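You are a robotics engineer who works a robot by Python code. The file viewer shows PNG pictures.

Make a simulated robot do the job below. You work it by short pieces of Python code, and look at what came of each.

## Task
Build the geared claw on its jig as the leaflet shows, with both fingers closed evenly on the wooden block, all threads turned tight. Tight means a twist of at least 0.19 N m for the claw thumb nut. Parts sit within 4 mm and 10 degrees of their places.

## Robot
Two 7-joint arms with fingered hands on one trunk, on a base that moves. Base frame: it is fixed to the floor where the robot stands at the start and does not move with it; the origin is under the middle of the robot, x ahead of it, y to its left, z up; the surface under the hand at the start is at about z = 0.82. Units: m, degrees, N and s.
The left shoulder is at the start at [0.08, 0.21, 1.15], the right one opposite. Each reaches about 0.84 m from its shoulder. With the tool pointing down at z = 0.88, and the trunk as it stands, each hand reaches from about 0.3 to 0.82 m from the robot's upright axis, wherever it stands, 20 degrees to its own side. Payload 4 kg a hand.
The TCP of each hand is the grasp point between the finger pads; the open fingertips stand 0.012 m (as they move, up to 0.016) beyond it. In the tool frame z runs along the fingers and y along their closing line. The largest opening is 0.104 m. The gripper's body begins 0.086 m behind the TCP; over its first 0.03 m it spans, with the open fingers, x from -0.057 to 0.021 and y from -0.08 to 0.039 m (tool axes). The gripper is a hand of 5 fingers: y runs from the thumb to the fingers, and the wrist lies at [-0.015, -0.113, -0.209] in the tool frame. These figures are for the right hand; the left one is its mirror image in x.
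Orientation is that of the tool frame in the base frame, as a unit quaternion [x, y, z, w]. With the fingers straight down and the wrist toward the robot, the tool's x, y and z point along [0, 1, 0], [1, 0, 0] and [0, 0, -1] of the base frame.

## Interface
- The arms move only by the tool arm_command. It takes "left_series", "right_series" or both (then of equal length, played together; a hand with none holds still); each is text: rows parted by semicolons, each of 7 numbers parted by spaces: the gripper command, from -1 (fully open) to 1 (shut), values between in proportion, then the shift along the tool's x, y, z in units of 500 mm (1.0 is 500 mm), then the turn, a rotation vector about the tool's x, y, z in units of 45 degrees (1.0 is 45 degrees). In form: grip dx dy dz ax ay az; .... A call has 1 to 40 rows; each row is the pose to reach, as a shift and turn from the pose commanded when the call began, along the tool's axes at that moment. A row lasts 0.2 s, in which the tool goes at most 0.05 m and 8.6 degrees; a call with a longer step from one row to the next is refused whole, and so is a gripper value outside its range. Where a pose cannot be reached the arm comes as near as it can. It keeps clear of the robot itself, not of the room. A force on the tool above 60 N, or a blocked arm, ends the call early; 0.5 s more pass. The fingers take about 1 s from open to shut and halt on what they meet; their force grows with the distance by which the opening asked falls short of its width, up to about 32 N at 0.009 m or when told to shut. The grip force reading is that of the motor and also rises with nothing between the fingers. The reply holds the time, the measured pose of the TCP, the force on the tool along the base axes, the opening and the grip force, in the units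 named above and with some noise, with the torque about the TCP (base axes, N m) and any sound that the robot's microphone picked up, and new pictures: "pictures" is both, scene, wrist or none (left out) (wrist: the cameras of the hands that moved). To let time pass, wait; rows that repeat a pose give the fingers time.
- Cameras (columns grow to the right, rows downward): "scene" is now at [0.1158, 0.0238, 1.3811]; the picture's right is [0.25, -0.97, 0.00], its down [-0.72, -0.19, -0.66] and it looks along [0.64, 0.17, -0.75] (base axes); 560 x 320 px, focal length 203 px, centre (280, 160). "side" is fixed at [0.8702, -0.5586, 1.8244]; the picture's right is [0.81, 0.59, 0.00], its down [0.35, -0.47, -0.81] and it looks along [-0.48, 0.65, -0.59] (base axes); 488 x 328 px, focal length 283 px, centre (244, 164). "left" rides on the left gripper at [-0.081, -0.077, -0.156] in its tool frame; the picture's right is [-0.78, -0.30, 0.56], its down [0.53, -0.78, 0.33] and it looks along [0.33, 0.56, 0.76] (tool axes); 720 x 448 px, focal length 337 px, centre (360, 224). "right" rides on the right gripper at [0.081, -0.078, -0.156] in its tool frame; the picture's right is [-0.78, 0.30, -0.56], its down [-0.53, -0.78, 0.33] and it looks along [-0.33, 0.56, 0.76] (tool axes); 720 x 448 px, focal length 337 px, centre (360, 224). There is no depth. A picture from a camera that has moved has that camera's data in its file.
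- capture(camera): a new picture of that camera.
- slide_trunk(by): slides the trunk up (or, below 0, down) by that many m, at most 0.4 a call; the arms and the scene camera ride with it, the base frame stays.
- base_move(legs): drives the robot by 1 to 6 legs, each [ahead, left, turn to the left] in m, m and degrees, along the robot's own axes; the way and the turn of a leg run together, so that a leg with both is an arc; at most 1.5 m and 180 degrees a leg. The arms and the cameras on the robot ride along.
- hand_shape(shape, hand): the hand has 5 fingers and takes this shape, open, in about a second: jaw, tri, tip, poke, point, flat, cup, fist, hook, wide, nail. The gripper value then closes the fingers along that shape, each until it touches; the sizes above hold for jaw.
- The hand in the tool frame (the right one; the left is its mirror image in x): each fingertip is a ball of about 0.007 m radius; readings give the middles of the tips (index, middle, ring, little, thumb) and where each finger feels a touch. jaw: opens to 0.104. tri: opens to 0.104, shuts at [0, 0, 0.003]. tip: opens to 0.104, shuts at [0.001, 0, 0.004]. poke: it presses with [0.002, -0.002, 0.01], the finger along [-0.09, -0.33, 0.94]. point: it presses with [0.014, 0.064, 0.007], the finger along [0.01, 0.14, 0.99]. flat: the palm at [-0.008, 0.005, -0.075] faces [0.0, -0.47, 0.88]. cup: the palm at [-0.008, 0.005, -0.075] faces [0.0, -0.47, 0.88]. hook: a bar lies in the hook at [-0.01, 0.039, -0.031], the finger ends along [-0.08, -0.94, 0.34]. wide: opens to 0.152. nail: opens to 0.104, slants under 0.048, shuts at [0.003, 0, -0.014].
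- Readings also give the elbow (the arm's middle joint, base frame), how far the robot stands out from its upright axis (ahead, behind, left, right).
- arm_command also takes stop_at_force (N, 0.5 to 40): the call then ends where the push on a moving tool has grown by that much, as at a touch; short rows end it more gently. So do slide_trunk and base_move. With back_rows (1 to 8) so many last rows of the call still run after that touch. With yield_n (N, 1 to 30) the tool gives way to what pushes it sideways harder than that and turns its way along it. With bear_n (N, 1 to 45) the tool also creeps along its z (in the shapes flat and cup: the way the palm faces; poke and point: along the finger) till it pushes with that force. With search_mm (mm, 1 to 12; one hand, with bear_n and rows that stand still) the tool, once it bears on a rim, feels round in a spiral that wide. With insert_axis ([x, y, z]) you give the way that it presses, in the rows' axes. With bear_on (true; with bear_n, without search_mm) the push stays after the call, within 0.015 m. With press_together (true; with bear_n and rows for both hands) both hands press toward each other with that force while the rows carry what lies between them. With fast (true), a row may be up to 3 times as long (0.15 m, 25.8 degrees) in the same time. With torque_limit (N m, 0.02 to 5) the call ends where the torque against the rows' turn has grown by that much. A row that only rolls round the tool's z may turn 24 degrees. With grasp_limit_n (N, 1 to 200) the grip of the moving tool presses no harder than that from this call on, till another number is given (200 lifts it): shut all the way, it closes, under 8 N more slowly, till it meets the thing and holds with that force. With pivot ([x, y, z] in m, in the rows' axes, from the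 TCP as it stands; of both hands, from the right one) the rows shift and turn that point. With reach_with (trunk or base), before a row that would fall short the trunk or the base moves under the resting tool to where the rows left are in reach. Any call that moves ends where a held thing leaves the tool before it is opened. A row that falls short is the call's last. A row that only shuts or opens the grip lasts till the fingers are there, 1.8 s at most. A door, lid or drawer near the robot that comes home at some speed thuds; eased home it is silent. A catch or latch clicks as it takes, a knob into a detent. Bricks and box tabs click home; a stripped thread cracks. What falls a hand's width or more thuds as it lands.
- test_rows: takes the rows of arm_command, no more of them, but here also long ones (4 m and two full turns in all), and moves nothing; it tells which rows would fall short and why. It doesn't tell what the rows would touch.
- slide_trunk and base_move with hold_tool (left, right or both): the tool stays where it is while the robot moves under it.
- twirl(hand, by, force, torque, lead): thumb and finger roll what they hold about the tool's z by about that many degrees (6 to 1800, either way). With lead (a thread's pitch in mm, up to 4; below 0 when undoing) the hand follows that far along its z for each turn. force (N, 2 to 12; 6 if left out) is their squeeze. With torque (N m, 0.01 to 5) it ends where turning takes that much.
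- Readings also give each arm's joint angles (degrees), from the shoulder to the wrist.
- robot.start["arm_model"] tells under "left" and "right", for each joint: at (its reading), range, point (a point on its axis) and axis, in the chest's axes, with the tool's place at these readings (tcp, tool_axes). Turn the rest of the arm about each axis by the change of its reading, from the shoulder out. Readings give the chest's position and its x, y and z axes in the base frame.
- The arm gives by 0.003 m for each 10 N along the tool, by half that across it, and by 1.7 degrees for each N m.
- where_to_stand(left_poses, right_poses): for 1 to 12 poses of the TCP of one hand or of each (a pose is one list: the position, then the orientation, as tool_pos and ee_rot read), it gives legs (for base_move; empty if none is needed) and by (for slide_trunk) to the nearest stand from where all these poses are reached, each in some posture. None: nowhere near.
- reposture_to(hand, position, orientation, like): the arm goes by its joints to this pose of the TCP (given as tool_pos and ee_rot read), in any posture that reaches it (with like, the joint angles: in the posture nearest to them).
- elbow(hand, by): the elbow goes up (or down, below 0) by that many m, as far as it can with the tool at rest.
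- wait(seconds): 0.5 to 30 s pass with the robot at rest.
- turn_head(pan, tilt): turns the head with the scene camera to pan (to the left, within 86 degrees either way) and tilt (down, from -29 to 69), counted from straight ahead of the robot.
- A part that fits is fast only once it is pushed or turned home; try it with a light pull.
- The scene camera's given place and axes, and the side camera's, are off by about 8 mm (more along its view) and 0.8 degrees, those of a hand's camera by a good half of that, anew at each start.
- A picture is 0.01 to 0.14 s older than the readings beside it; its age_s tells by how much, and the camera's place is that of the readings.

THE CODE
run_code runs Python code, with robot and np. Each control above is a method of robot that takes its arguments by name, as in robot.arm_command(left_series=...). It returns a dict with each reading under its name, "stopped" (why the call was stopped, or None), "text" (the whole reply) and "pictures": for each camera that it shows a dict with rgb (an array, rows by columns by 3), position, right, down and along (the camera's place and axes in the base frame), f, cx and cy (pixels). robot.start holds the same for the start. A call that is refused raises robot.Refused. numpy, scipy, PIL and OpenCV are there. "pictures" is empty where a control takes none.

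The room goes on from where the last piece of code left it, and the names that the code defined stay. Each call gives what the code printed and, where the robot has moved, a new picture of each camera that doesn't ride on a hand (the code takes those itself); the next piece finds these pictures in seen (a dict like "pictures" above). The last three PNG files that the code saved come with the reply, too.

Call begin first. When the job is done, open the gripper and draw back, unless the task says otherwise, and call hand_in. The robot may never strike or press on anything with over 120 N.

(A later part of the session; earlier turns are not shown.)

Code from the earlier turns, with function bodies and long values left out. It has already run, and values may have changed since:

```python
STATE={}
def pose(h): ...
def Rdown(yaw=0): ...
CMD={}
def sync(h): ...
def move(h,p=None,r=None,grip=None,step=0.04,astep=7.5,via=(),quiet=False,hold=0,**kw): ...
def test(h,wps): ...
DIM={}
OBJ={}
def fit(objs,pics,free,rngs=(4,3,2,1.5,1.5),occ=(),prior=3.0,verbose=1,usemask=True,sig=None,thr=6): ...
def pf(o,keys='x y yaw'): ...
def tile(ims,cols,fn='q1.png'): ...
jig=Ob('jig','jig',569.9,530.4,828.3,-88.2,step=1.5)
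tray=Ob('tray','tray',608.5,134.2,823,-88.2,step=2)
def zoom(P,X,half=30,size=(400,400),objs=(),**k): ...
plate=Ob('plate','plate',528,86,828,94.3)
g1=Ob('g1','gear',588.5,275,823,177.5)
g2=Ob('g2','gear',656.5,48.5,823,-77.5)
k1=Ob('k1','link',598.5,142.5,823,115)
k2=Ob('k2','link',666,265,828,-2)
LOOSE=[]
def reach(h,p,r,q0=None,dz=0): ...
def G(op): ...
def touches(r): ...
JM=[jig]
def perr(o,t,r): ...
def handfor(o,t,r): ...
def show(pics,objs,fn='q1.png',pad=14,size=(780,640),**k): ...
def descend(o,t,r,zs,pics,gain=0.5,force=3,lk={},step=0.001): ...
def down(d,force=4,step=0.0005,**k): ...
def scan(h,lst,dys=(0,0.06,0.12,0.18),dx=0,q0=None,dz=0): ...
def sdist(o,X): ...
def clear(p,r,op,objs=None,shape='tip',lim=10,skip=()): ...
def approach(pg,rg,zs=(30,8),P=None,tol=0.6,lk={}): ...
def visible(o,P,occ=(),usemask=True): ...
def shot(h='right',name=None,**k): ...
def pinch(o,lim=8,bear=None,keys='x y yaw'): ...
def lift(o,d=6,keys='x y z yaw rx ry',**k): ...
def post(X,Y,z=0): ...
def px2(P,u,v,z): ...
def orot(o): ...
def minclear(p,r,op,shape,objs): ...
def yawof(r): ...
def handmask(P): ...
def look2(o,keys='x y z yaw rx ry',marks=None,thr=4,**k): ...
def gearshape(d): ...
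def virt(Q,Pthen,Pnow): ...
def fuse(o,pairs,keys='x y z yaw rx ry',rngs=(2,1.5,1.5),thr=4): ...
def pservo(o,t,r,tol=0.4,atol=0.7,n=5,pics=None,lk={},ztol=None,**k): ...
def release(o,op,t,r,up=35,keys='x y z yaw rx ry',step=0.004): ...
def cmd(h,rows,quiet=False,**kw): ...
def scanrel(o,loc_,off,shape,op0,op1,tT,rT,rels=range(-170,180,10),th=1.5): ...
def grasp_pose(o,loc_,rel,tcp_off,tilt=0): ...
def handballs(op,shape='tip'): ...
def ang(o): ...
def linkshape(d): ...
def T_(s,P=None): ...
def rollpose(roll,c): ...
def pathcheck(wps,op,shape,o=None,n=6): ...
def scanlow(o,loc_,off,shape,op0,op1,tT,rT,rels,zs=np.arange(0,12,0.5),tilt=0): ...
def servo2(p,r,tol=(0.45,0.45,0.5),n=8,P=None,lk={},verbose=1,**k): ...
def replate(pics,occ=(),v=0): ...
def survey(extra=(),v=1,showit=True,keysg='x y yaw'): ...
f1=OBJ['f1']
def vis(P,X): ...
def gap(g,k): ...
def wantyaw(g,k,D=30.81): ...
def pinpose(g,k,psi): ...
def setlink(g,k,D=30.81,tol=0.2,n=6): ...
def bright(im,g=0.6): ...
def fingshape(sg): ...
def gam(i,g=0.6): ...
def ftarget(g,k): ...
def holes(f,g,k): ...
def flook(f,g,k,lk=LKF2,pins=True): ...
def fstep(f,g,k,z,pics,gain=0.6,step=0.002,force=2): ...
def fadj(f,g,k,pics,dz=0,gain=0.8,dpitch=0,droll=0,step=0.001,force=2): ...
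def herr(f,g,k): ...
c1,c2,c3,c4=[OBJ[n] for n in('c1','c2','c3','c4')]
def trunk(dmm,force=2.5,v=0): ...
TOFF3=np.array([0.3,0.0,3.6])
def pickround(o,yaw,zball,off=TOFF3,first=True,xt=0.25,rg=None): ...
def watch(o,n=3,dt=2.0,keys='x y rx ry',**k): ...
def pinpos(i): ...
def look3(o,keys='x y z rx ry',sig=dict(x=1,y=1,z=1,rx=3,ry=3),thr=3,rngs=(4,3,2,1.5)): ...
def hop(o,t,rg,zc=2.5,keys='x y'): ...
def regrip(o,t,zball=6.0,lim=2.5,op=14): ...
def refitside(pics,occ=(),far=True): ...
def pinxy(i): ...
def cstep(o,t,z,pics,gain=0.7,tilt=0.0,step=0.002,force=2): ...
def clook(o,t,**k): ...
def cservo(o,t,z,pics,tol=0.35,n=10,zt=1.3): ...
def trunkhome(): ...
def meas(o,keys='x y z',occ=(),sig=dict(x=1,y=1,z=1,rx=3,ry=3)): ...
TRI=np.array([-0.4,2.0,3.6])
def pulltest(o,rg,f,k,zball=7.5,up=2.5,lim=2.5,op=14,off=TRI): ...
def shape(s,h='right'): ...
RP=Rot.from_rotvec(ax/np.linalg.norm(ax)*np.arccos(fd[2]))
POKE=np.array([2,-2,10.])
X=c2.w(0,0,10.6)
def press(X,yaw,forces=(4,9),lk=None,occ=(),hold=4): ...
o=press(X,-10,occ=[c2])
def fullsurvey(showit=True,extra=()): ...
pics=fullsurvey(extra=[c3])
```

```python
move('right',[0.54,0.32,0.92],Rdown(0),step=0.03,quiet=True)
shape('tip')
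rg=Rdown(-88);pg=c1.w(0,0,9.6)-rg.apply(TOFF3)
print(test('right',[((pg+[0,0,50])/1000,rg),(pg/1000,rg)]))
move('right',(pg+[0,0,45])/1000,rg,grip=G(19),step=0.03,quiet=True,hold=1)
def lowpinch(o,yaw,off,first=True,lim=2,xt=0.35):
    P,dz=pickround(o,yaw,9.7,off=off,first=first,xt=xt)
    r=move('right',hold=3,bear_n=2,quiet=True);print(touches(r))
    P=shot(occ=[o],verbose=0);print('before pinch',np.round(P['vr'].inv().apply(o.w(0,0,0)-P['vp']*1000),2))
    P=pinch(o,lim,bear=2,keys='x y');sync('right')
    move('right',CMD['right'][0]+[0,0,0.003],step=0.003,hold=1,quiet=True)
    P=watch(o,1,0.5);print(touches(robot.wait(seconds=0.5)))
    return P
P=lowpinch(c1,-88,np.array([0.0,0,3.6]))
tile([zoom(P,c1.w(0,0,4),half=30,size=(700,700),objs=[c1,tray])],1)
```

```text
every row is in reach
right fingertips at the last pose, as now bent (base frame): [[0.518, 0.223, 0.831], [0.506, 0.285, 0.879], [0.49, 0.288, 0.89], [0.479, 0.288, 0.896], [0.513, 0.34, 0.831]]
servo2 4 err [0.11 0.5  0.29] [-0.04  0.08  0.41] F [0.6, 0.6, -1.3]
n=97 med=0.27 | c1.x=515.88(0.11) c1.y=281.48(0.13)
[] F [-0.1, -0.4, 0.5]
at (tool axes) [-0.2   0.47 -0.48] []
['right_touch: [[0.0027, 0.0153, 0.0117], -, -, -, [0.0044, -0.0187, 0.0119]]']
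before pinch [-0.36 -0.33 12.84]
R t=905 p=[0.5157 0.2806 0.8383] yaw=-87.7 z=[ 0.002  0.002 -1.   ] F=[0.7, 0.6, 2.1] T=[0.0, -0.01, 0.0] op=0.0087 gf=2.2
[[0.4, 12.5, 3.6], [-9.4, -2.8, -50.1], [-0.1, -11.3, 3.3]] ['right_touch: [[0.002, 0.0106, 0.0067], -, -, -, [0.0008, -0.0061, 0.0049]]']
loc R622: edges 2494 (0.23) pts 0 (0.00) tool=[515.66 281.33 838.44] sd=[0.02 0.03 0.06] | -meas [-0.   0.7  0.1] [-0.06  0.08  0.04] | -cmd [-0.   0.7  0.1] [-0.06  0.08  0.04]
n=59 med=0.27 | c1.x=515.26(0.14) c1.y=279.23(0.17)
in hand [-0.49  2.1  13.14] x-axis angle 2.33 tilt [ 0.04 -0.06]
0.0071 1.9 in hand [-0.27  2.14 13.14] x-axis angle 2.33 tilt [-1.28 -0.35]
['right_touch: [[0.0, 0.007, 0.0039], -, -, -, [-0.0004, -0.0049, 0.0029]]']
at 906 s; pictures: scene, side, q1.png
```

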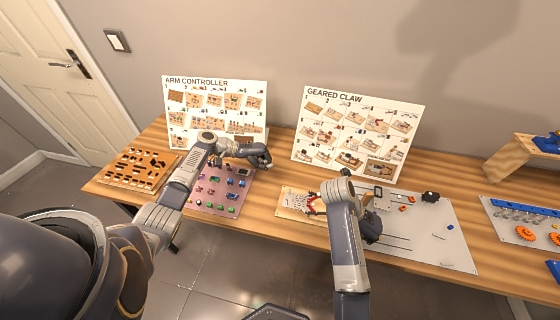

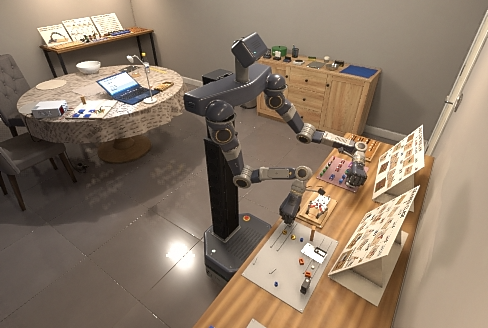

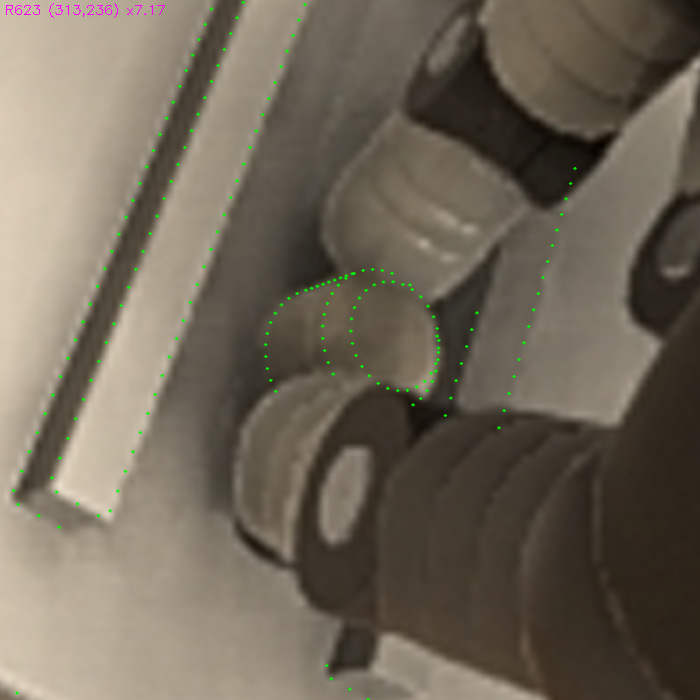

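```python
trail=tray.w(-142,DIM['tray']['ya2'],DIM['tray']['rz']);trail[2]=831.8;print(trail)
P=hop(c1,trail,Rdown(-88))
def setdown(o,t,op=19,up=25):
    dz=t[2]-o.v['z'];trunk(dz,None,1)
    move('right',grip=G(op),hold=2,quiet=True)
    trunk(-dz,None)
    move('right',CMD['right'][0]+[0,0,up/1000],step=0.006,hold=1,quiet=True)
    P=shot(occ=[o],verbose=0);o.v.update(z=t[2],rx=0,ry=0);fit([o],[P],pf(o,'x y'),thr=3,rngs=(4,3,2,1.5));print('set',np.round(o.w(0,0,0)-t,2))
    return P
if np.linalg.norm((c1.w(0,0,0)-trail)[:2])<1.2: P=setdown(c1,trail)
tile([zoom(P,c1.w(0,0,4),half=30,size=(700,700),objs=[c1,tray])],1)
```

```text
[534.9645 273.8511 831.8   ]
in hand [ 0.23  1.78 13.14] x-axis angle 2.33 tilt [-1.28 -0.35]
servo2 4 err [-0.86  0.22  0.17] [-0.02  0.02 -0.12] F [-0.1, -0.8, 0.7]
in hand [ 0.24  1.82 13.14] x-axis angle 2.33 tilt [-1.28 -0.35]
off [-0.86  0.17  2.67]
[] F [-0.4, -0.9, 1.7]
n=98 med=0.31 | c1.x=533.58(0.12) c1.y=273.74(0.13)
set [-1.38 -0.11  0.  ]
at 916 s; pictures: scene, side, q1.png
```

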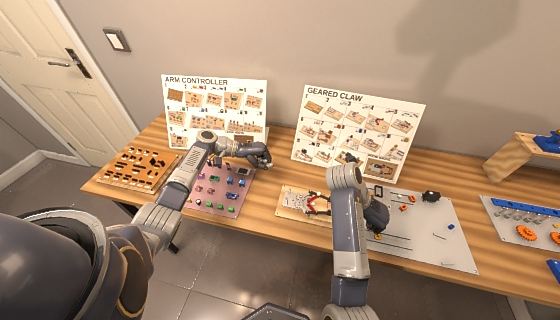

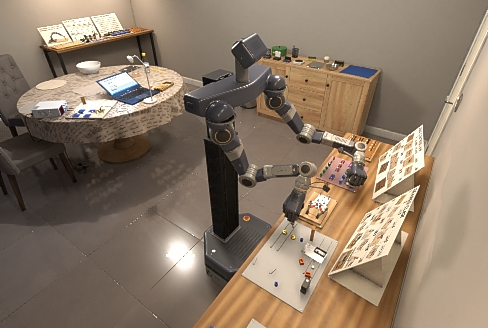

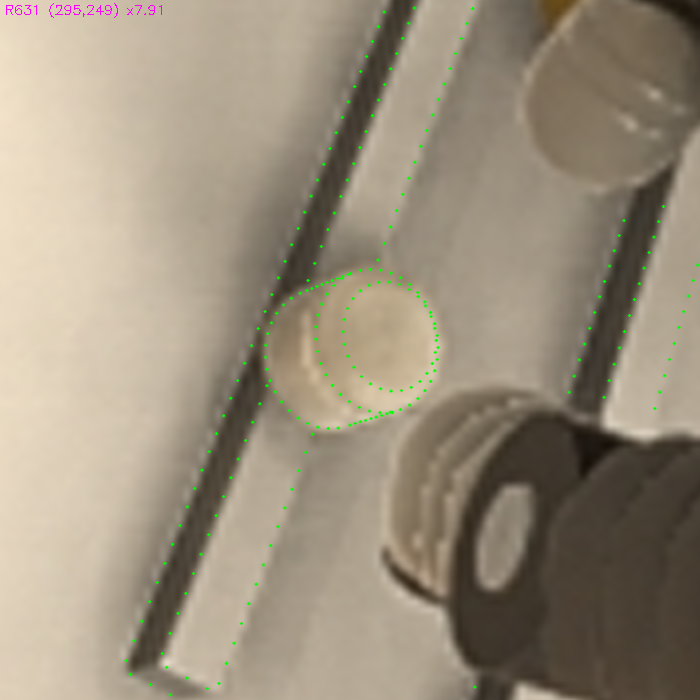

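```python
oth=[o for o in OBJ.values() if o is not tray and o is not c4]
for y in range(-125,-50,6):
    rg=Rdown(y);pg=c4.w(0,0,9.6)-rg.apply(TOFF3)
    print(y,[minclear(pg,rg,op,'tip',oth) for op in(17,)],minclear(pg+[0,0,1.5],rg,17,'tip',[tray]),minclear(pg+[0,0,8],rg,17,'tip',oth),reach('right',pg/1000,rg))
print(DIM['tray']['b1'],tray.w(0,DIM['tray']['yb1'],6.5),tray.w(0,DIM['tray']['yb2'],6.5))
```

```text
-125 [(np.float64(8.5), 'd2:index')] (np.float64(-4.4), 'tray:tnail') (np.float64(12.3), 'cover:tnail') -1
-119 [(np.float64(6.4), 'd2:index')] (np.float64(-3.3), 'tray:tnail') (np.float64(11.2), 'cover:tnail') -1
-113 [(np.float64(4.6), 'd2:index')] (np.float64(-1.5), 'tray:tnail') (np.float64(9.9), 'd2:index') 11
-107 [(np.float64(3.1), 'd2:index')] (np.float64(0.2), 'tray:thumb') (np.float64(8.7), 'd2:index') 20
-101 [(np.float64(1.9), 'd2:index')] (np.float64(1.6), 'tray:thumb') (np.float64(7.8), 'd2:index') 28
-95 [(np.float64(1.0), 'd2:index')] (np.float64(1.8), 'tray:inail') (np.float64(7.0), 'd2:index') 34
-89 [(np.float64(0.4), 'd2:index')] (np.float64(1.8), 'tray:inail') (np.float64(6.5), 'd2:index') 39
-83 [(np.float64(-0.0), 'd2:index')] (np.float64(1.8), 'tray:inail') (np.float64(6.1), 'd2:index') 43
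-77 [(np.float64(-0.1), 'd2:index')] (np.float64(1.8), 'tray:inail') (np.float64(5.9), 'd2:index') 45
-71 [(np.float64(1.1), 'd2:index')] (np.float64(1.5), 'tray:index') (np.float64(6.3), 'd2:index') 48
-65 [(np.float64(2.8), 'd2:index')] (np.float64(-0.0), 'tray:inail') (np.float64(7.2), 'd2:index') 50
-59 [(np.float64(5.0), 'd2:index')] (np.float64(-1.7), 'tray:inail') (np.float64(8.5), 'd2:index') 51
-53 [(np.float64(7.4), 'd2:index')] (np.float64(-3.2), 'tray:inail') (np.float64(10.2), 'd2:index') 52
45.1685613307495 [675.501  136.1521 831.5846] [709.5111 137.2095 831.5846]
at 916 s; pictures: none, as the robot has not moved
```

```python
d1=OBJ['d1'];d2=OBJ['d2'];cover=OBJ['cover'];block=OBJ['block'];sv_=OBJ['servo']
def leaf(p,r,op,sh):
    B,nm=handballs(op,sh);X=np.array(p)+r.apply(B[:,:3]);cam=np.array(p)+r.apply([81,-78,-156]);X=np.vstack([X,cam]);rad=np.r_[B[:,3],35]
    d=(263+0.062*X[:,1]+0.583*X[:,2]-X[:,0])/1.16-rad;return round(d.min(),1)
rg=Rdown(-101);pg=c4.w(0,0,9.6)-rg.apply(TOFF3)
p0=pose('right')[0]*1000;r0=CMD['right'][1]
wps=[(p0,r0),([540,200,900],r0),([560,120,900],r0),([680,110,890],rg),(pg+[0,0,35],rg)]
pathcheck(wps,17,'tip');print([leaf(p,r,17,'tip') for p,r in wps],leaf(pg,rg,17,'tip'),leaf([709,137,842],Rdown(0),14,'tri'))
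print(test('right',[(np.array(p)/1000,r) for p,r in wps[1:]]+[(pg/1000,rg)]))
```

```text
[540 200 900] -88 hand (np.float64(22.1), 'c1:inail') part (99, '')
[560 120 900] -88 hand (np.float64(51.0), 'n2:tnail') part (99, '')
[680 110 890] -101 hand (np.float64(37.3), 'd2:inail') part (99, '')
[695. 136. 874.] -101 hand (np.float64(24.7), 'd2:inail') part (99, '')
[np.float64(199.9), np.float64(205.4), np.float64(183.8), np.float64(59.0), np.float64(38.9)] 21.3 18.8
every row is in reach
right fingertips at the last pose, as now bent (base frame): [[0.692, 0.119, 0.834], [0.688, 0.141, 0.885], [0.672, 0.147, 0.894], [0.661, 0.151, 0.9], [0.698, 0.152, 0.835]]
at 916 s; pictures: scene, side
```

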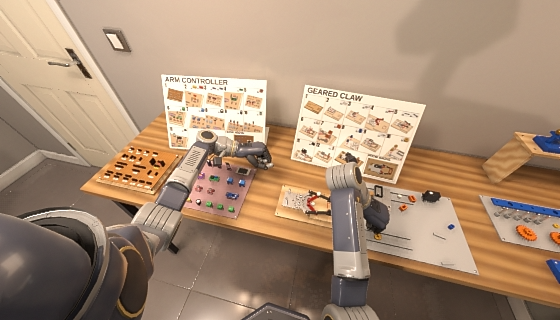

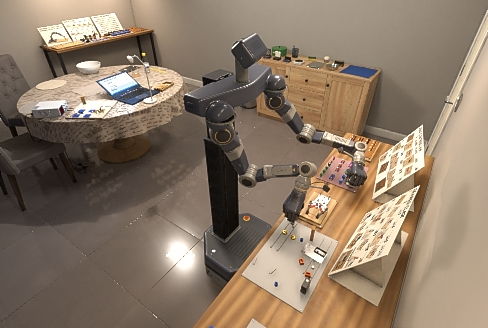

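```python
move('right',CMD['right'][0]+[0,0,0.03],step=0.01,quiet=True)
for p,r in wps[1:]: move('right',np.array(p)/1000,r,grip=G(17),step=0.03,quiet=True,stop_at_force=None)
move('right',hold=1,quiet=True)
P=shot(occ=[c4,d2]);print(c4.v,d2.v)
fit([c4,d2],[P],pf(c4,'x y')+pf(d2,'x y yaw'),thr=3,rngs=(3,2,1.5))
tile([zoom(P,c4.w(0,0,4),half=60,size=(900,800),objs=[c4,d2,d1,tray,cover],usemask=True)],1)
```

```text
loc R632: edges 1893 (0.31) pts 33 (2.81) tool=[696.02 137.54 872.6 ] sd=[0.06 0.04 0.11] | -meas [ 0.1  0.4 -0.4] [-0.02 -0.01  0.07] | -cmd [ 0.7  1.5 -0.9] [-0.25  0.01  0.05]
{'x': np.float64(695.6275564478512), 'y': np.float64(135.96477172177916), 'z': 825.3, 'yaw': 0, 'rx': 0, 'ry': 0} {'x': np.float64(694.3223895691985), 'y': np.float64(94.34100630962358), 'z': np.float64(825.5195823588131), 'yaw': 19.43629188723533, 'rx': 0, 'ry': 0}
n=274 med=0.16 | c4.x=695.24(0.11) c4.y=135.93(0.11) d2.x=694.07(0.10) d2.y=94.21(0.08) d2.yaw=19.33(0.50)
at 922 s; pictures: scene, side, q1.png
```

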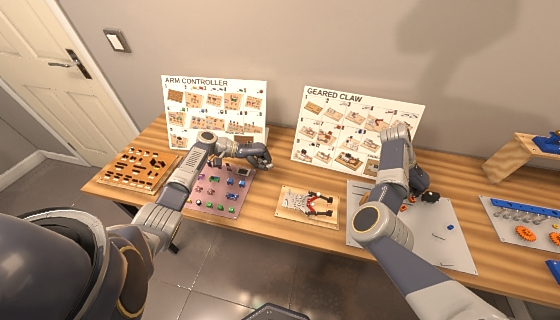

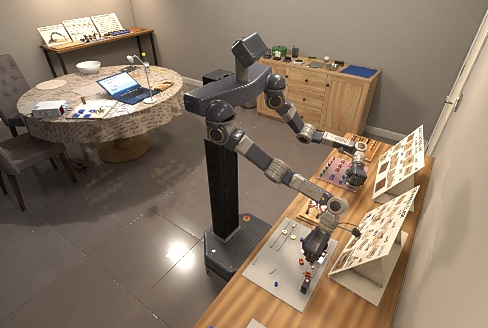

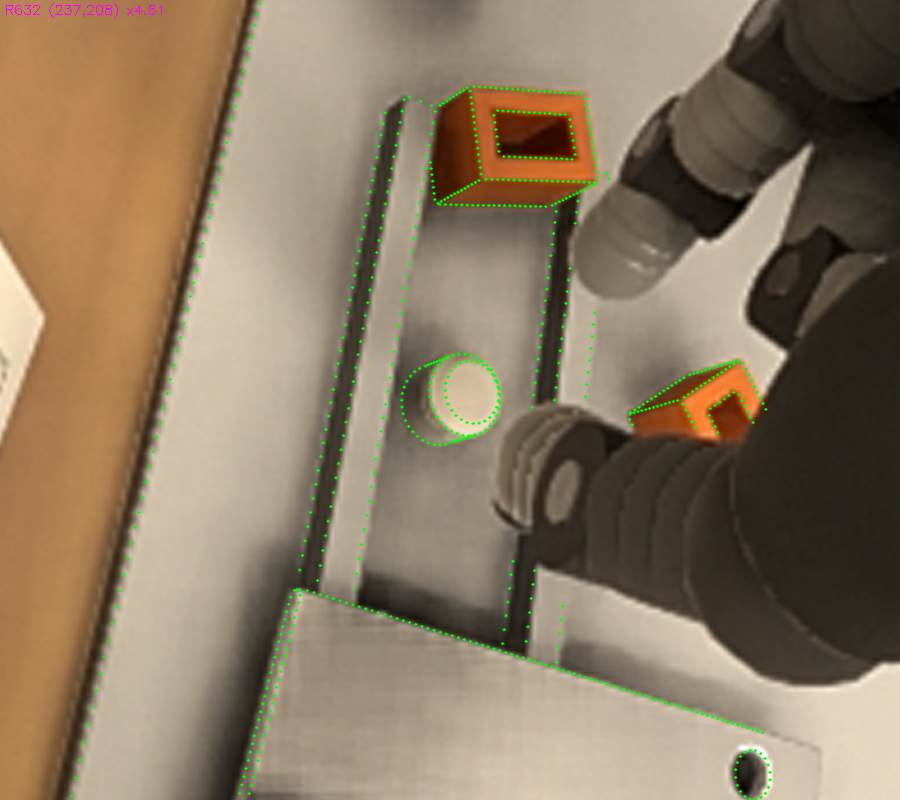

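```python
P=lowpinch(c4,-101,np.array([0.0,0.3,3.6]))
print(STATE['right_opening'])
if STATE['right_opening']>0.005 and abs(c4.held[0][0])<1.8:
    trail=tray.w(-5,DIM['tray']['yb2'],DIM['tray']['rz']);trail[2]=831.8;print(trail)
    P=hop(c4,trail,Rdown(-95))
    if np.linalg.norm((c4.w(0,0,0)-trail)[:2])<1.0: P=setdown(c4,trail,op=17)
tile([zoom(P,c4.w(0,0,4),half=40,size=(700,700),objs=[c4,tray,d2])],1)
```

```text
servo2 2 err [ 0.57 -0.79  0.78] [0.18 0.15 0.07] F [0.5, -1.2, -0.1]
n=77 med=0.24 | c4.x=695.24(0.12) c4.y=135.50(0.14)
[] F [0.7, -0.5, 1.2]
at (tool axes) [-0.43  0.03  0.01] ['right_touch: [[0.0029, 0.0182, 0.0134], -, -, -, -]']
['right_touch: [[0.0033, 0.0167, 0.0129], -, -, -, -]']
before pinch [ 0.21  0.56 13.33]
R t=929 p=[0.6961 0.1353 0.8395] yaw=-101.0 z=[ 0.002 -0.    -1.   ] F=[0.4, -1.0, 1.6] T=[-0.02, 0.0, 0.01] op=0.0043 gf=2.4
[[1.3, 9.7, 5.0], [-8.8, -4.2, -49.5], [0.6, -13.4, 2.5]] ['right_touch: [[0.0007, 0.0081, 0.0079], -, -, -, [-0.0005, -0.007, 0.0044]]']
loc R640: edges 1357 (0.34) pts 25 (2.65) tool=[695.02 136.19 838.87] sd=[0.06 0.04 0.09] | -meas [-1.1  0.9 -0.6] [-0.13  0.    0.05] | -cmd [-1.1  0.9 -0.6] [-0.13  0.    0.05]
n=53 med=0.30 | c4.x=695.65(0.14) c4.y=136.38(0.18)
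in hand [ 0.55 -0.33 13.57] x-axis angle -10.97 tilt [0.14 0.12]
0.0039 2.0 in hand [ 0.92 -0.37 13.57] x-axis angle -10.99 tilt [-1.58 -1.1 ]
['right_touch: [[-0.0006, 0.005, 0.0051], -, -, -, [-0.0006, -0.0068, 0.0039]]']
0.0039
at 931 s; pictures: scene, side, q1.png
```

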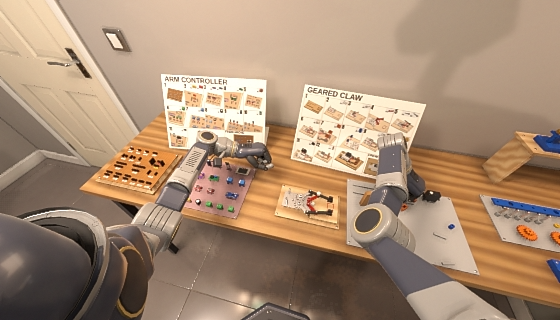

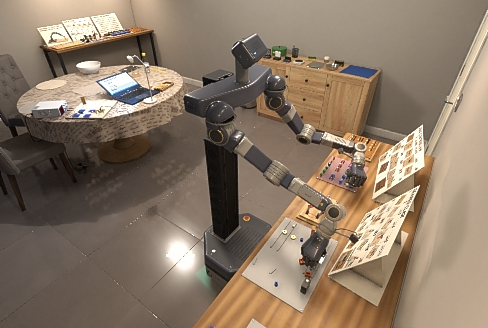

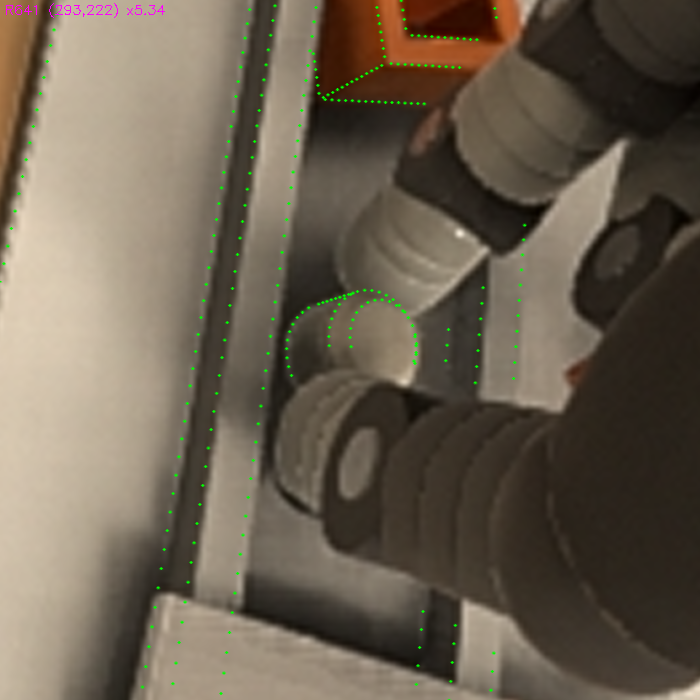

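```python
trail=tray.w(-5,DIM['tray']['yb2'],DIM['tray']['rz']);trail[2]=831.8;print(trail)
P=hop(c4,trail,Rdown(-95))
print(touches(robot.wait(seconds=0.5)))
if np.linalg.norm((c4.w(0,0,0)-trail)[:2])<1.0: P=setdown(c4,trail,op=17)
tile([zoom(P,c4.w(0,0,4),half=40,size=(700,700),objs=[c4,tray,d2])],1)
```

```text
[709.3557 142.2071 831.8   ]
in hand [ 1.16 -0.61 13.57] x-axis angle -10.99 tilt [-1.58 -1.1 ]
servo2 2 err [-0.26 -0.1  -0.44] [0.33 0.19 0.09] F [0.1, 0.4, 0.7]
in hand [ 1.16 -0.63 13.57] x-axis angle -10.99 tilt [-1.58 -1.1 ]
off [-0.31 -0.01  2.06]
['right_touch: [[0.0007, 0.0047, 0.0054], -, -, -, [-0.0001, -0.0073, 0.004]]']
[] F [0.4, -1.0, 0.2]
n=100 med=0.38 | c4.x=708.37(0.13) c4.y=142.77(0.12)
set [-0.98  0.56  0.  ]
at 939 s; pictures: scene, side, q1.png
```

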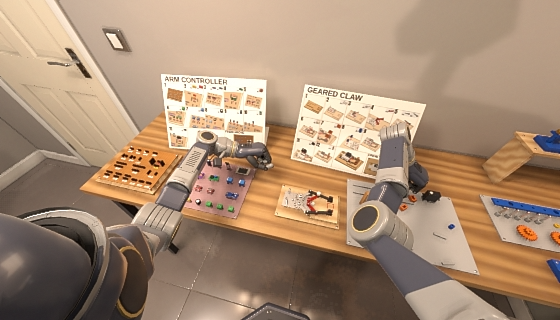

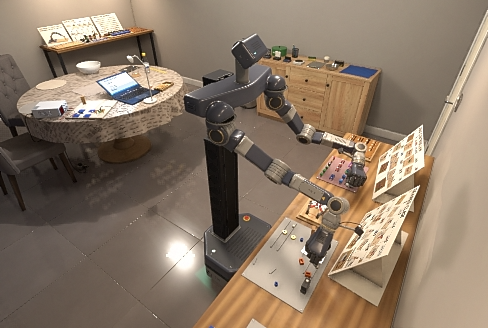

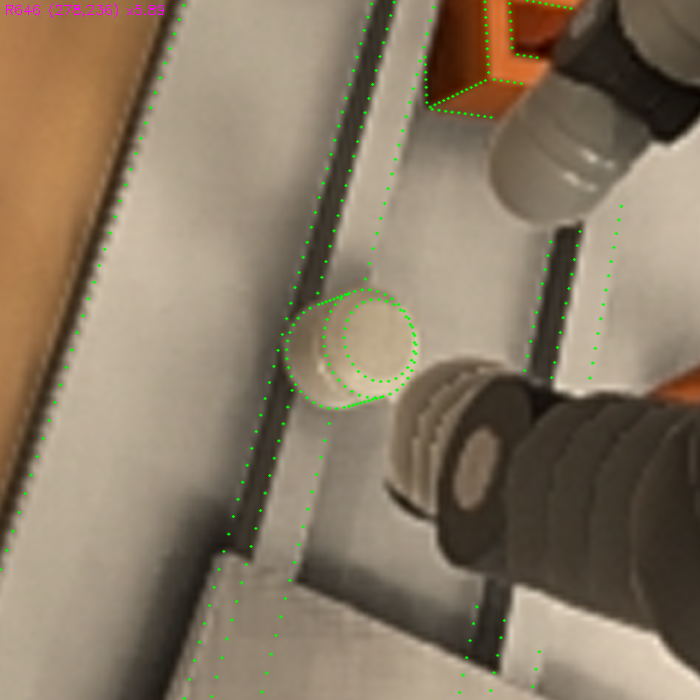

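```python
move('right',CMD['right'][0]+[-0.03,-0.01,0.03],step=0.02,quiet=True)
move('right',[0.64,0.12,0.91],Rdown(1.8),step=0.03,quiet=True)
shape('tri');move('right',grip=G(15),hold=3,quiet=True)
def railpick(o,yaw=1.8,zball=6.5,lim=2.5):
    rg=Rdown(yaw);pg=o.w(0,0,zball)-rg.apply(TRI)
    print('clear',minclear(pg,rg,15,'tri',[q for q in OBJ.values() if q is not o]),leaf(pg+[0,0,30],rg,15,'tri'),leaf(pg,rg,15,'tri'))
    move('right',(pg+[0,0,32])/1000,rg,step=0.02,hold=1,quiet=True)
    P=servo2(pg+[0,0,20],rg,tol=(1,1,1.5),lk=dict(occ=[o]),step=0.006)
    fit([o],[P],pf(o,'x y'),thr=3,rngs=(3,2,1.5),occ=[q for q in LOOSE if q is not o]);pg=o.w(0,0,zball)-rg.apply(TRI)
    P=servo2(pg+[0,0,14],rg,tol=(0.5,0.5,1.5),P=P,lk=dict(occ=[o]),step=0.003)
    d=pg[2]-P['vp'][2]*1000;trunk(d,None,1)
    P=shot(occ=[o],verbose=0);fit([o],[P],pf(o,'x y'),thr=3,rngs=(2,1.5));print('before pinch',np.round(P['vr'].inv().apply(o.w(0,0,0)-P['vp']*1000),2))
    P=pinch(o,lim,keys='x y')
    trunk(4,None)
    P=watch(o,1,0.6);print(touches(robot.wait(seconds=0.5)))
    trunk(-d-4,None)
    return P
P=railpick(c4)
tile([zoom(P,c4.w(0,0,4),half=30,size=(700,700),objs=[c4])],1)
```

```text
clear (np.float64(3.7), 'tray:inail') 35.9 20.9
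servo2 2 err [-0.83 -0.08 -0.16] [-0.   -0.13 -0.19] F [1.0, 0.4, -0.6]
n=99 med=0.14 | c4.x=709.21(0.10) c4.y=142.63(0.10)
servo2 2 err [-0.37  0.24 -0.86] [-0.18  0.5   0.32] F [-0.2, 0.7, -0.5]
[] F [0.6, 0.1, -0.1]
n=99 med=0.22 | c4.x=709.15(0.09) c4.y=142.48(0.09)
before pinch [-0.49  2.98 10.81]
R t=953 p=[0.7063 0.1421 0.8423] yaw=2.1 z=[-0.01  -0.002 -1.   ] F=[-0.1, -0.5, -0.1] T=[0.03, -0.02, 0.01] op=0.0054 gf=2.6
[[9.5, 8.3, 4.2], [-9.7, 9.5, 3.7], [0.5, -9.7, 3.4]] ['right_touch: [[0.005, 0.0061, 0.0046], [-0.0045, 0.0056, 0.0048], -, -, [0.0004, -0.0041, 0.0016]]']
loc R653: edges 1830 (0.21) pts 185 (0.23) tool=[706.6  143.07 842.41] sd=[0.02 0.02 0.05] | -meas [0.3 1.  0.1] [-0.02 -0.08  0.02] | -cmd [-1.4  0.8 -0.9] [-0.11  0.24 -0.07]
n=62 med=0.27 | c4.x=709.33(0.14) c4.y=142.67(0.11)
in hand [-0.49  2.81 10.59] x-axis angle 86.07 tilt [-0.09 -0.49]
0.0054 2.1 in hand [-0.48  2.14 10.6 ] x-axis angle 86.05 tilt [-0.06  4.01]
['right_touch: [[0.0038, 0.0058, 0.0026], [-0.0054, 0.005, 0.0036], -, -, [-0.0004, -0.0033, 0.0017]]']
at 956 s; pictures: scene, side, q1.png
```

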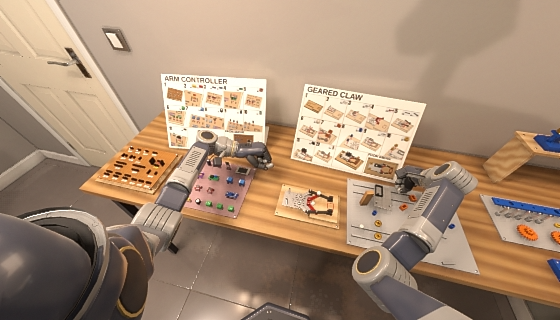

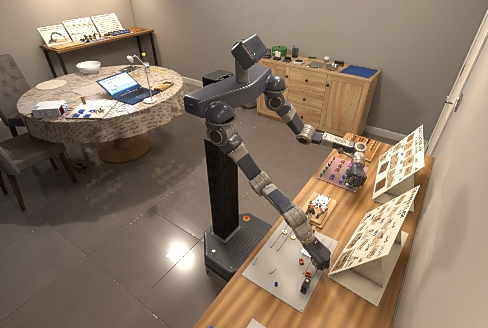

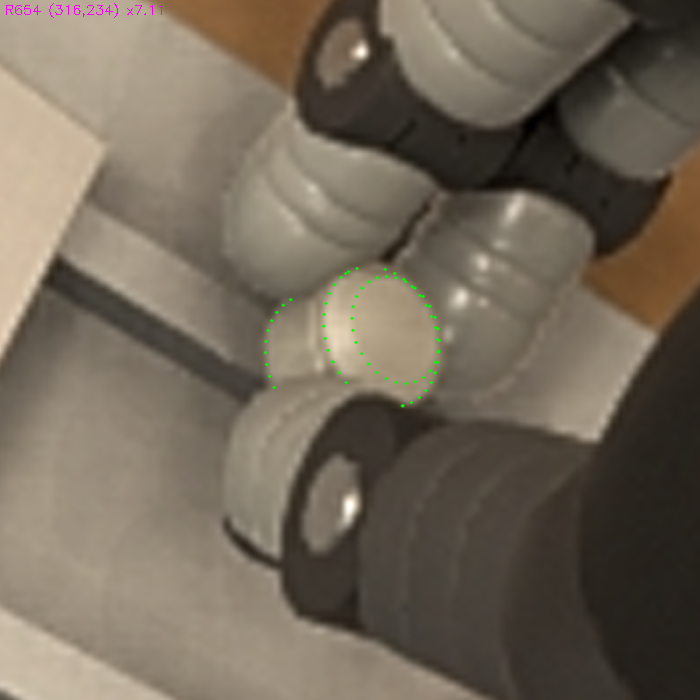

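```python
def capcarry(o,i,yaw,pre):
    rg=Rdown(yaw);tc=pinxy(i);pk=tc-rg.apply(o.held[0])
    print('seat clearance',minclear(pk,rg,5,'tri',JM),minclear(pk+[0,0,1],rg,14,'tri',JM))
    p0=pose('right')[0]*1000;r0=CMD['right'][1]
    wps=[(p0,r0),([p0[0],p0[1],870],r0)]+[(p,r0) for p in pre]+[([560,335,892],rg),([pk[0],pk[1]-20,892],rg),(pk+[0,0,18],rg)]
    pathcheck(wps,5,'tri',o)
    for j,(p,r) in enumerate(wps[1:]):
        res=move('right',np.array(p)/1000,r,step=0.007 if j==0 else 0.018,astep=5,quiet=True,hold=1 if j==len(wps)-2 else 0);print(STATE['right_opening'],end=' ')
    look3(o);pics=look3(o);refitside(pics,[o],far=i>=2);tc=pinxy(i)
    pics=cstep(o,tc,13,pics,1.0,tilt=0.6)
    pics=cservo(o,tc,9.8,pics,n=14)
    return pics,tc
pics,tc=capcarry(c4,2,-10,[[640,125,870],[548,140,870],[540,290,874]])
tile([zoom(P,c4.w(0,0,-3),half=22,size=(760,700),objs=[c4,g2],usemask=True) for P in pics],2)
```

```text
seat clearance (np.float64(1.1), 'f1:middle') (np.float64(4.4), 'f1:middle')
[707. 142. 870.] 2 hand (np.float64(11.5), 'tray:inail') part (np.float64(11.9), 'tray')
[640 125 870] 2 hand (np.float64(16.9), 'd1:inail') part (np.float64(19.0), 'd1')
[548 140 870] 2 hand (np.float64(16.9), 'd1:inail') part (np.float64(19.0), 'd1')
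[540 290 874] 2 hand (np.float64(20.4), 'c1:tnail') part (np.float64(22.7), 'c1')
[560 335 892] -10 hand (np.float64(22.5), 'c1:tnail') part (np.float64(24.1), 'c1')
[612. 435. 892.] -10 hand (np.float64(11.4), 'f1:inail') part (np.float64(13.7), 'f1')
[612. 455. 882.] -10 hand (np.float64(13.4), 'g2:inail') part (np.float64(12.4), 'g2')
0.0054 0.0054 0.0054 0.0054 0.0054 0.0054 0.0054 err [ 0.23  0.73 13.12] tilt -0.3 2.8 held [-0.06  1.09  9.06] op 0.0054 F [-0.1, 0.0, -1.0] fit (134, 0.27)
err [ 0.83 -0.8   9.54] tilt -0.0 3.2 held [-0.07  1.11  9.18] op 0.0054 F [-0.1, -0.4, 0.3] fit (136, 0.25)
err [-0.26 -0.34  9.95] tilt 0.1 3.6 held [-0.09  1.09  9.2 ] op 0.0054 F [-0.4, 0.9, -0.3] fit (135, 0.25)
err [-0.23  0.36 10.23] tilt 0.1 3.6 held [-0.08  1.07  9.19] op 0.0054 F [-0.6, -0.7, -0.1] fit (140, 0.26)
err [-0.19  0.35 10.24] tilt 0.1 3.6 held [-0.08  1.08  9.19] op 0.0054 F [-0.6, -0.7, 0.2] fit (141, 0.27)
err [-0.22  0.3  10.19] tilt 0.0 3.7 held [-0.09  1.07  9.2 ] op 0.0054 F [-1.2, -0.4, -0.4] fit (141, 0.25)
err [-0.24  0.3  10.2 ] tilt 0.1 3.8 held [-0.09  1.04  9.17] op 0.0054 F [-0.2, -0.5, -0.2] fit (143, 0.25)
err [ 0.1  -0.07 10.55] tilt 0.0 3.9 held [-0.1   1.08  9.23] op 0.0054 F [0.1, 0.6, -0.1] fit (138, 0.26)
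at 971 s; pictures: scene, side, q1.png
```

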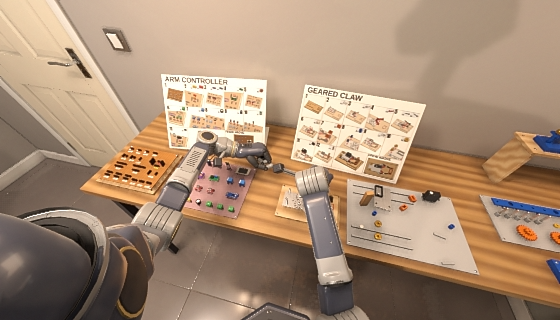

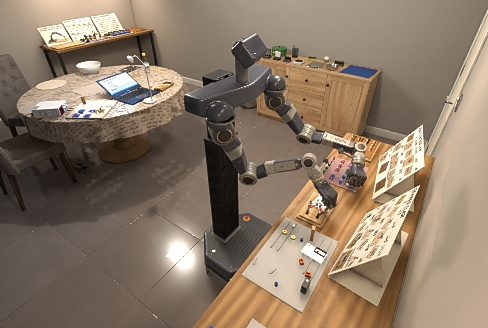

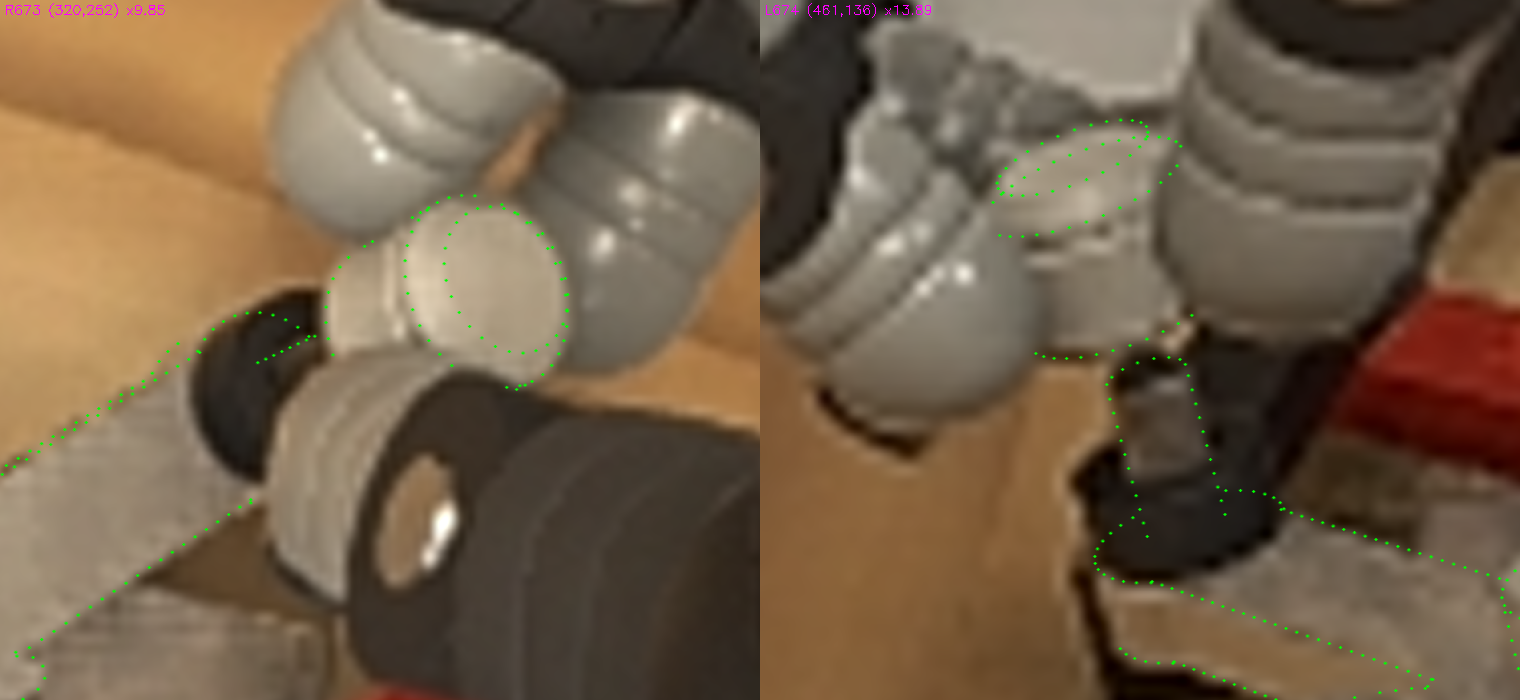

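```python
def capinsert(o,tc,pics):
    for it in range(2):
        if np.hypot(o.v['rx'],o.v['ry'])>1.8:
            pics=cstep(o,tc,11,pics,1.0,tilt=1.0);pics=clook(o,tc)
    pics=cservo(o,tc,9.8,pics,n=14)
    e=o.w(0,0,0)-tc
    if np.linalg.norm(e[:2])>0.5: print('not centred');return pics,False
    h0=o.held[0].copy()
    trunk(5.5-e[2],2.0,1);pics=clook(o,tc,rngs=(5,3,2,1.5))
    for i in range(4):
        e=o.w(0,0,0)-tc
        if abs(o.held[0][2]-h0[2])>0.9: print('slipped');return pics,False
        if e[2]<1.8: break
        r=trunk(-min(2.2,e[2]-1.0),2.0,1);pics=clook(o,tc)
        if r.get('stopped'): break
    return pics,(o.w(0,0,0)-tc)[2]<3
def caprelease(o,tc):
    move('right',grip=G(14),hold=2,quiet=True);trunkhome()
    move('right',CMD['right'][0]+[0,0,0.025],step=0.006,hold=1,quiet=True)
    o.v.update(x=tc[0],y=tc[1],z=tc[2]+0.5,rx=0,ry=0)
    pics=meas(o,'x y z');print(np.round(o.w(0,0,0)-tc,2))
    if o not in JM: JM.append(o)
    return pics
pics,ok=capinsert(c4,tc,pics)
if ok: pics=caprelease(c4,tc)
tile([zoom(P,c4.w(0,0,-3),half=22,size=(760,700),objs=[c4,f1],usemask=True) for P in pics],2)
```

```text
err [ 0.31 -0.57 11.38] tilt -0.6 -0.7 held [-0.04  1.07  9.05] op 0.0054 F [-0.4, 0.5, -0.5] fit (140, 0.29)
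err [ 0.21 -0.52 11.53] tilt -0.9 -0.8 held [-0.01  0.99  8.91] op 0.0054 F [-0.4, 0.5, -0.5] fit (138, 0.31)
err [0.88 0.32 9.17] tilt -0.8 -0.6 held [-0.03  1.08  9.  ] op 0.0054 F [-0.8, -0.3, 0.6] fit (139, 0.3)
err [0.23 0.03 9.51] tilt -0.5 -0.8 held [-0.03  1.14  9.08] op 0.0054 F [-0.1, 0.7, -0.6] fit (139, 0.24)
[] F [0.4, -0.6, -0.2]
err [-0.42  0.32  5.67] tilt -0.4 -0.9 held [0.02 1.08 8.97] op 0.0054 F [0.4, -0.6, -0.2] fit (140, 0.27)
[] F [0.2, -0.5, -0.3]
err [-0.37  0.42  2.9 ] tilt -0.8 -0.6 held [-0.    1.02  8.94] op 0.0054 F [0.2, -0.5, -0.3] fit (138, 0.27)
[] F [-0.4, -0.3, -0.1]
err [0.09 0.4  1.49] tilt -0.7 -0.7 held [-0.03  1.08  9.04] op 0.0054 F [-0.4, -0.3, -0.1] fit (135, 0.2)
n=188 med=0.21 | c4.x=614.18(0.10) c4.y=455.07(0.16) c4.z=853.86(0.17)
[0.05 0.42 0.26]
at 980 s; pictures: scene, side, q1.png
```

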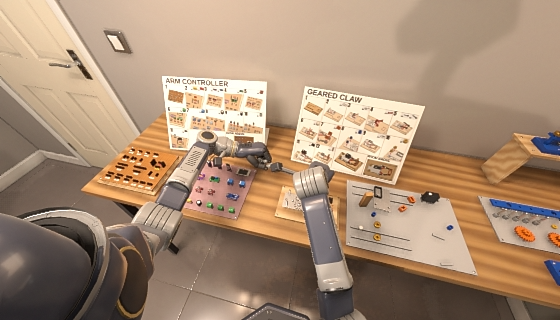

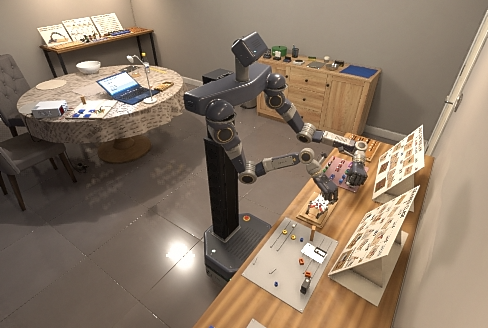

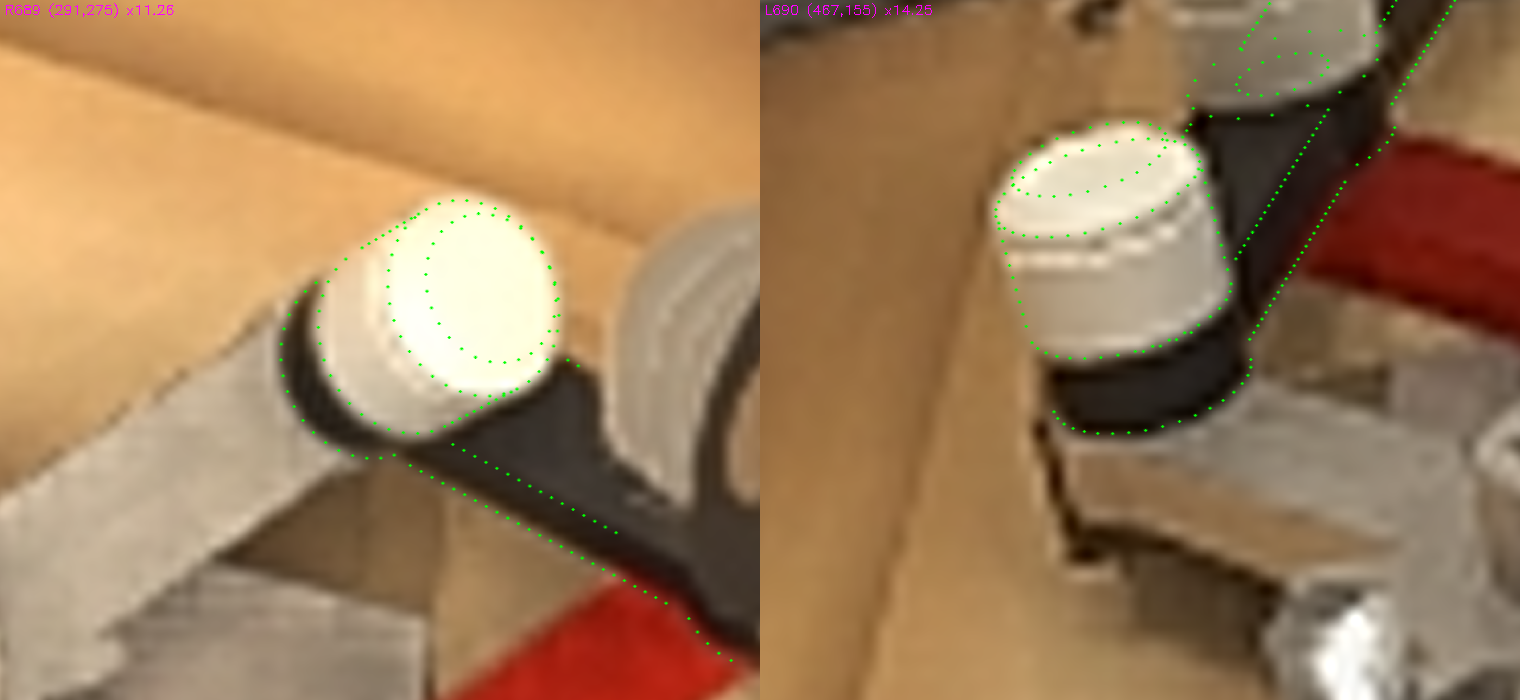

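```python
move('right',[0.58,0.40,0.905],Rdown(0),step=0.03,quiet=True)
move('right',[0.535,0.29,0.895],Rdown(1.8),grip=G(15),step=0.03,quiet=True)
P=railpick(c1)
tile([zoom(P,c1.w(0,0,4),half=30,size=(700,700),objs=[c1])],1,'q2.png')
ok=len(touches(robot.wait(seconds=0.5))[0].split('-, '))<=3 and abs(c1.held[0][0])<1.8
print(ok)
if ok:
    pics,tc=capcarry(c1,1,14,[])
    tile([zoom(P,c1.w(0,0,-3),half=22,size=(760,700),objs=[c1,k1],usemask=True) for P in pics],2)
```

```text
clear (np.float64(3.4), 'tray:tnail') 193.6 178.5
servo2 2 err [ 0.49  0.26 -0.66] [ 0.09  0.09 -0.12] F [-0.3, 0.6, -1.0]
n=83 med=0.16 | c1.x=534.47(0.11) c1.y=273.62(0.11)
servo2 3 err [ 0.14 -0.28 -0.24] [ 0.07  0.12 -0.11] F [0.4, 0.6, -0.1]
[] F [-0.2, -0.5, -1.0]
n=100 med=0.27 | c1.x=534.47(0.10) c1.y=273.53(0.10)
before pinch [-0.73  1.76 10.32]
R t=989 p=[0.533  0.2735 0.8418] yaw=1.6 z=[-0.001  0.001 -1.   ] F=[1.6, -0.6, 0.4] T=[-0.01, 0.01, -0.02] op=0.0051 gf=2.4
[[9.2, 8.1, 4.0], [-9.2, 8.5, 4.3], [-0.5, -10.7, 3.2]] ['right_touch: [[0.0054, 0.005, 0.0059], [-0.0056, 0.0051, 0.0046], -, -, [0.0006, -0.005, 0.0025]]']
loc R698: edges 1507 (0.20) pts 253 (0.21) tool=[532.88 274.13 842.  ] sd=[0.04 0.03 0.09] | -meas [-0.1  0.6  0.2] [-0.01  0.    0.06] | -cmd [-0.9  2.1  0.1] [ 0.24  0.36 -0.36]
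n=59 med=0.23 | c1.x=535.21(0.13) c1.y=273.25(0.11)
in hand [-0.96  2.32 10.2 ] x-axis angle 92.14 tilt [ 0.08 -0.08]
0.0051 2.6 in hand [-0.86  2.1  10.2 ] x-axis angle 92.13 tilt [-1.05  1.12]
['right_touch: [[0.0044, 0.0039, 0.0042], [-0.0052, 0.0039, 0.0034], -, -, [0.0002, -0.0046, 0.0013]]']
True
seat clearance (np.float64(0.7), 'f2:index') (np.float64(4.0), 'f2:index')
[532. 274. 870.] 2 hand (np.float64(11.3), 'tray:inail') part (np.float64(12.3), 'tray')
[560 335 892] 14 hand (np.float64(26.1), 'tray:inail') part (np.float64(28.1), 'tray')
[537. 402. 892.] 14 hand (np.float64(11.7), 'f2:inail') part (np.float64(14.1), 'f2')
[537. 422. 882.] 14 hand (np.float64(13.2), 'k1:inail') part (np.float64(12.6), 'k1')
0.0049 0.0049 0.0056 0.006 err [-0.28 -2.13 13.8 ] tilt -1.2 2.8 held [-0.09  1.44  7.84] op 0.0064 F [-0.3, -0.1, 0.4] fit (150, 0.24)
err [ 0.05  1.47 10.1 ] tilt -1.3 3.2 held [-0.08  1.37  7.83] op 0.0064 F [0.5, -0.9, -0.4] fit (149, 0.23)
err [0.04 1.2  9.93] tilt -1.5 3.6 held [-0.06  1.28  7.78] op 0.0064 F [0.0, 0.0, 0.1] fit (149, 0.23)
err [-1.27  0.72 10.03] tilt -1.6 3.7 held [-0.08  1.26  7.81] op 0.0064 F [0.6, 0.2, -0.7] fit (150, 0.25)
err [-0.56 -0.1   9.5 ] tilt -1.3 3.0 held [-0.2   0.64  7.71] op 0.0072 F [0.0, -0.3, 0.3] fit (157, 0.3)
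err [-0.65  0.08  9.65] tilt -1.4 2.9 held [-0.16  0.6   7.62] op 0.0072 F [0.0, 0.6, 0.4] fit (156, 0.31)
err [-0.44 -0.44 10.07] tilt -1.3 2.8 held [-0.12  0.59  7.55] op 0.0072 F [-0.5, 0.3, 0.2] fit (157, 0.29)
err [ 0.67  0.37 10.59] tilt -1.2 2.8 held [-0.12  0.63  7.6 ] op 0.0072 F [-0.5, 0.1, 0.6] fit (160, 0.29)
err [-0.04 -0.41  9.03] tilt -1.2 2.7 held [-0.15  0.63  7.64] op 0.0072 F [-0.5, 0.5, -0.2] fit (158, 0.31)
err [-0.06  0.08  9.22] tilt -1.9 1.8 held [-0.25  0.66  7.87] op 0.0057 F [0.3, 0.9, -0.7] fit (144, 0.25)
at 1004 s; pictures: scene, side, q2.png, q1.png
```

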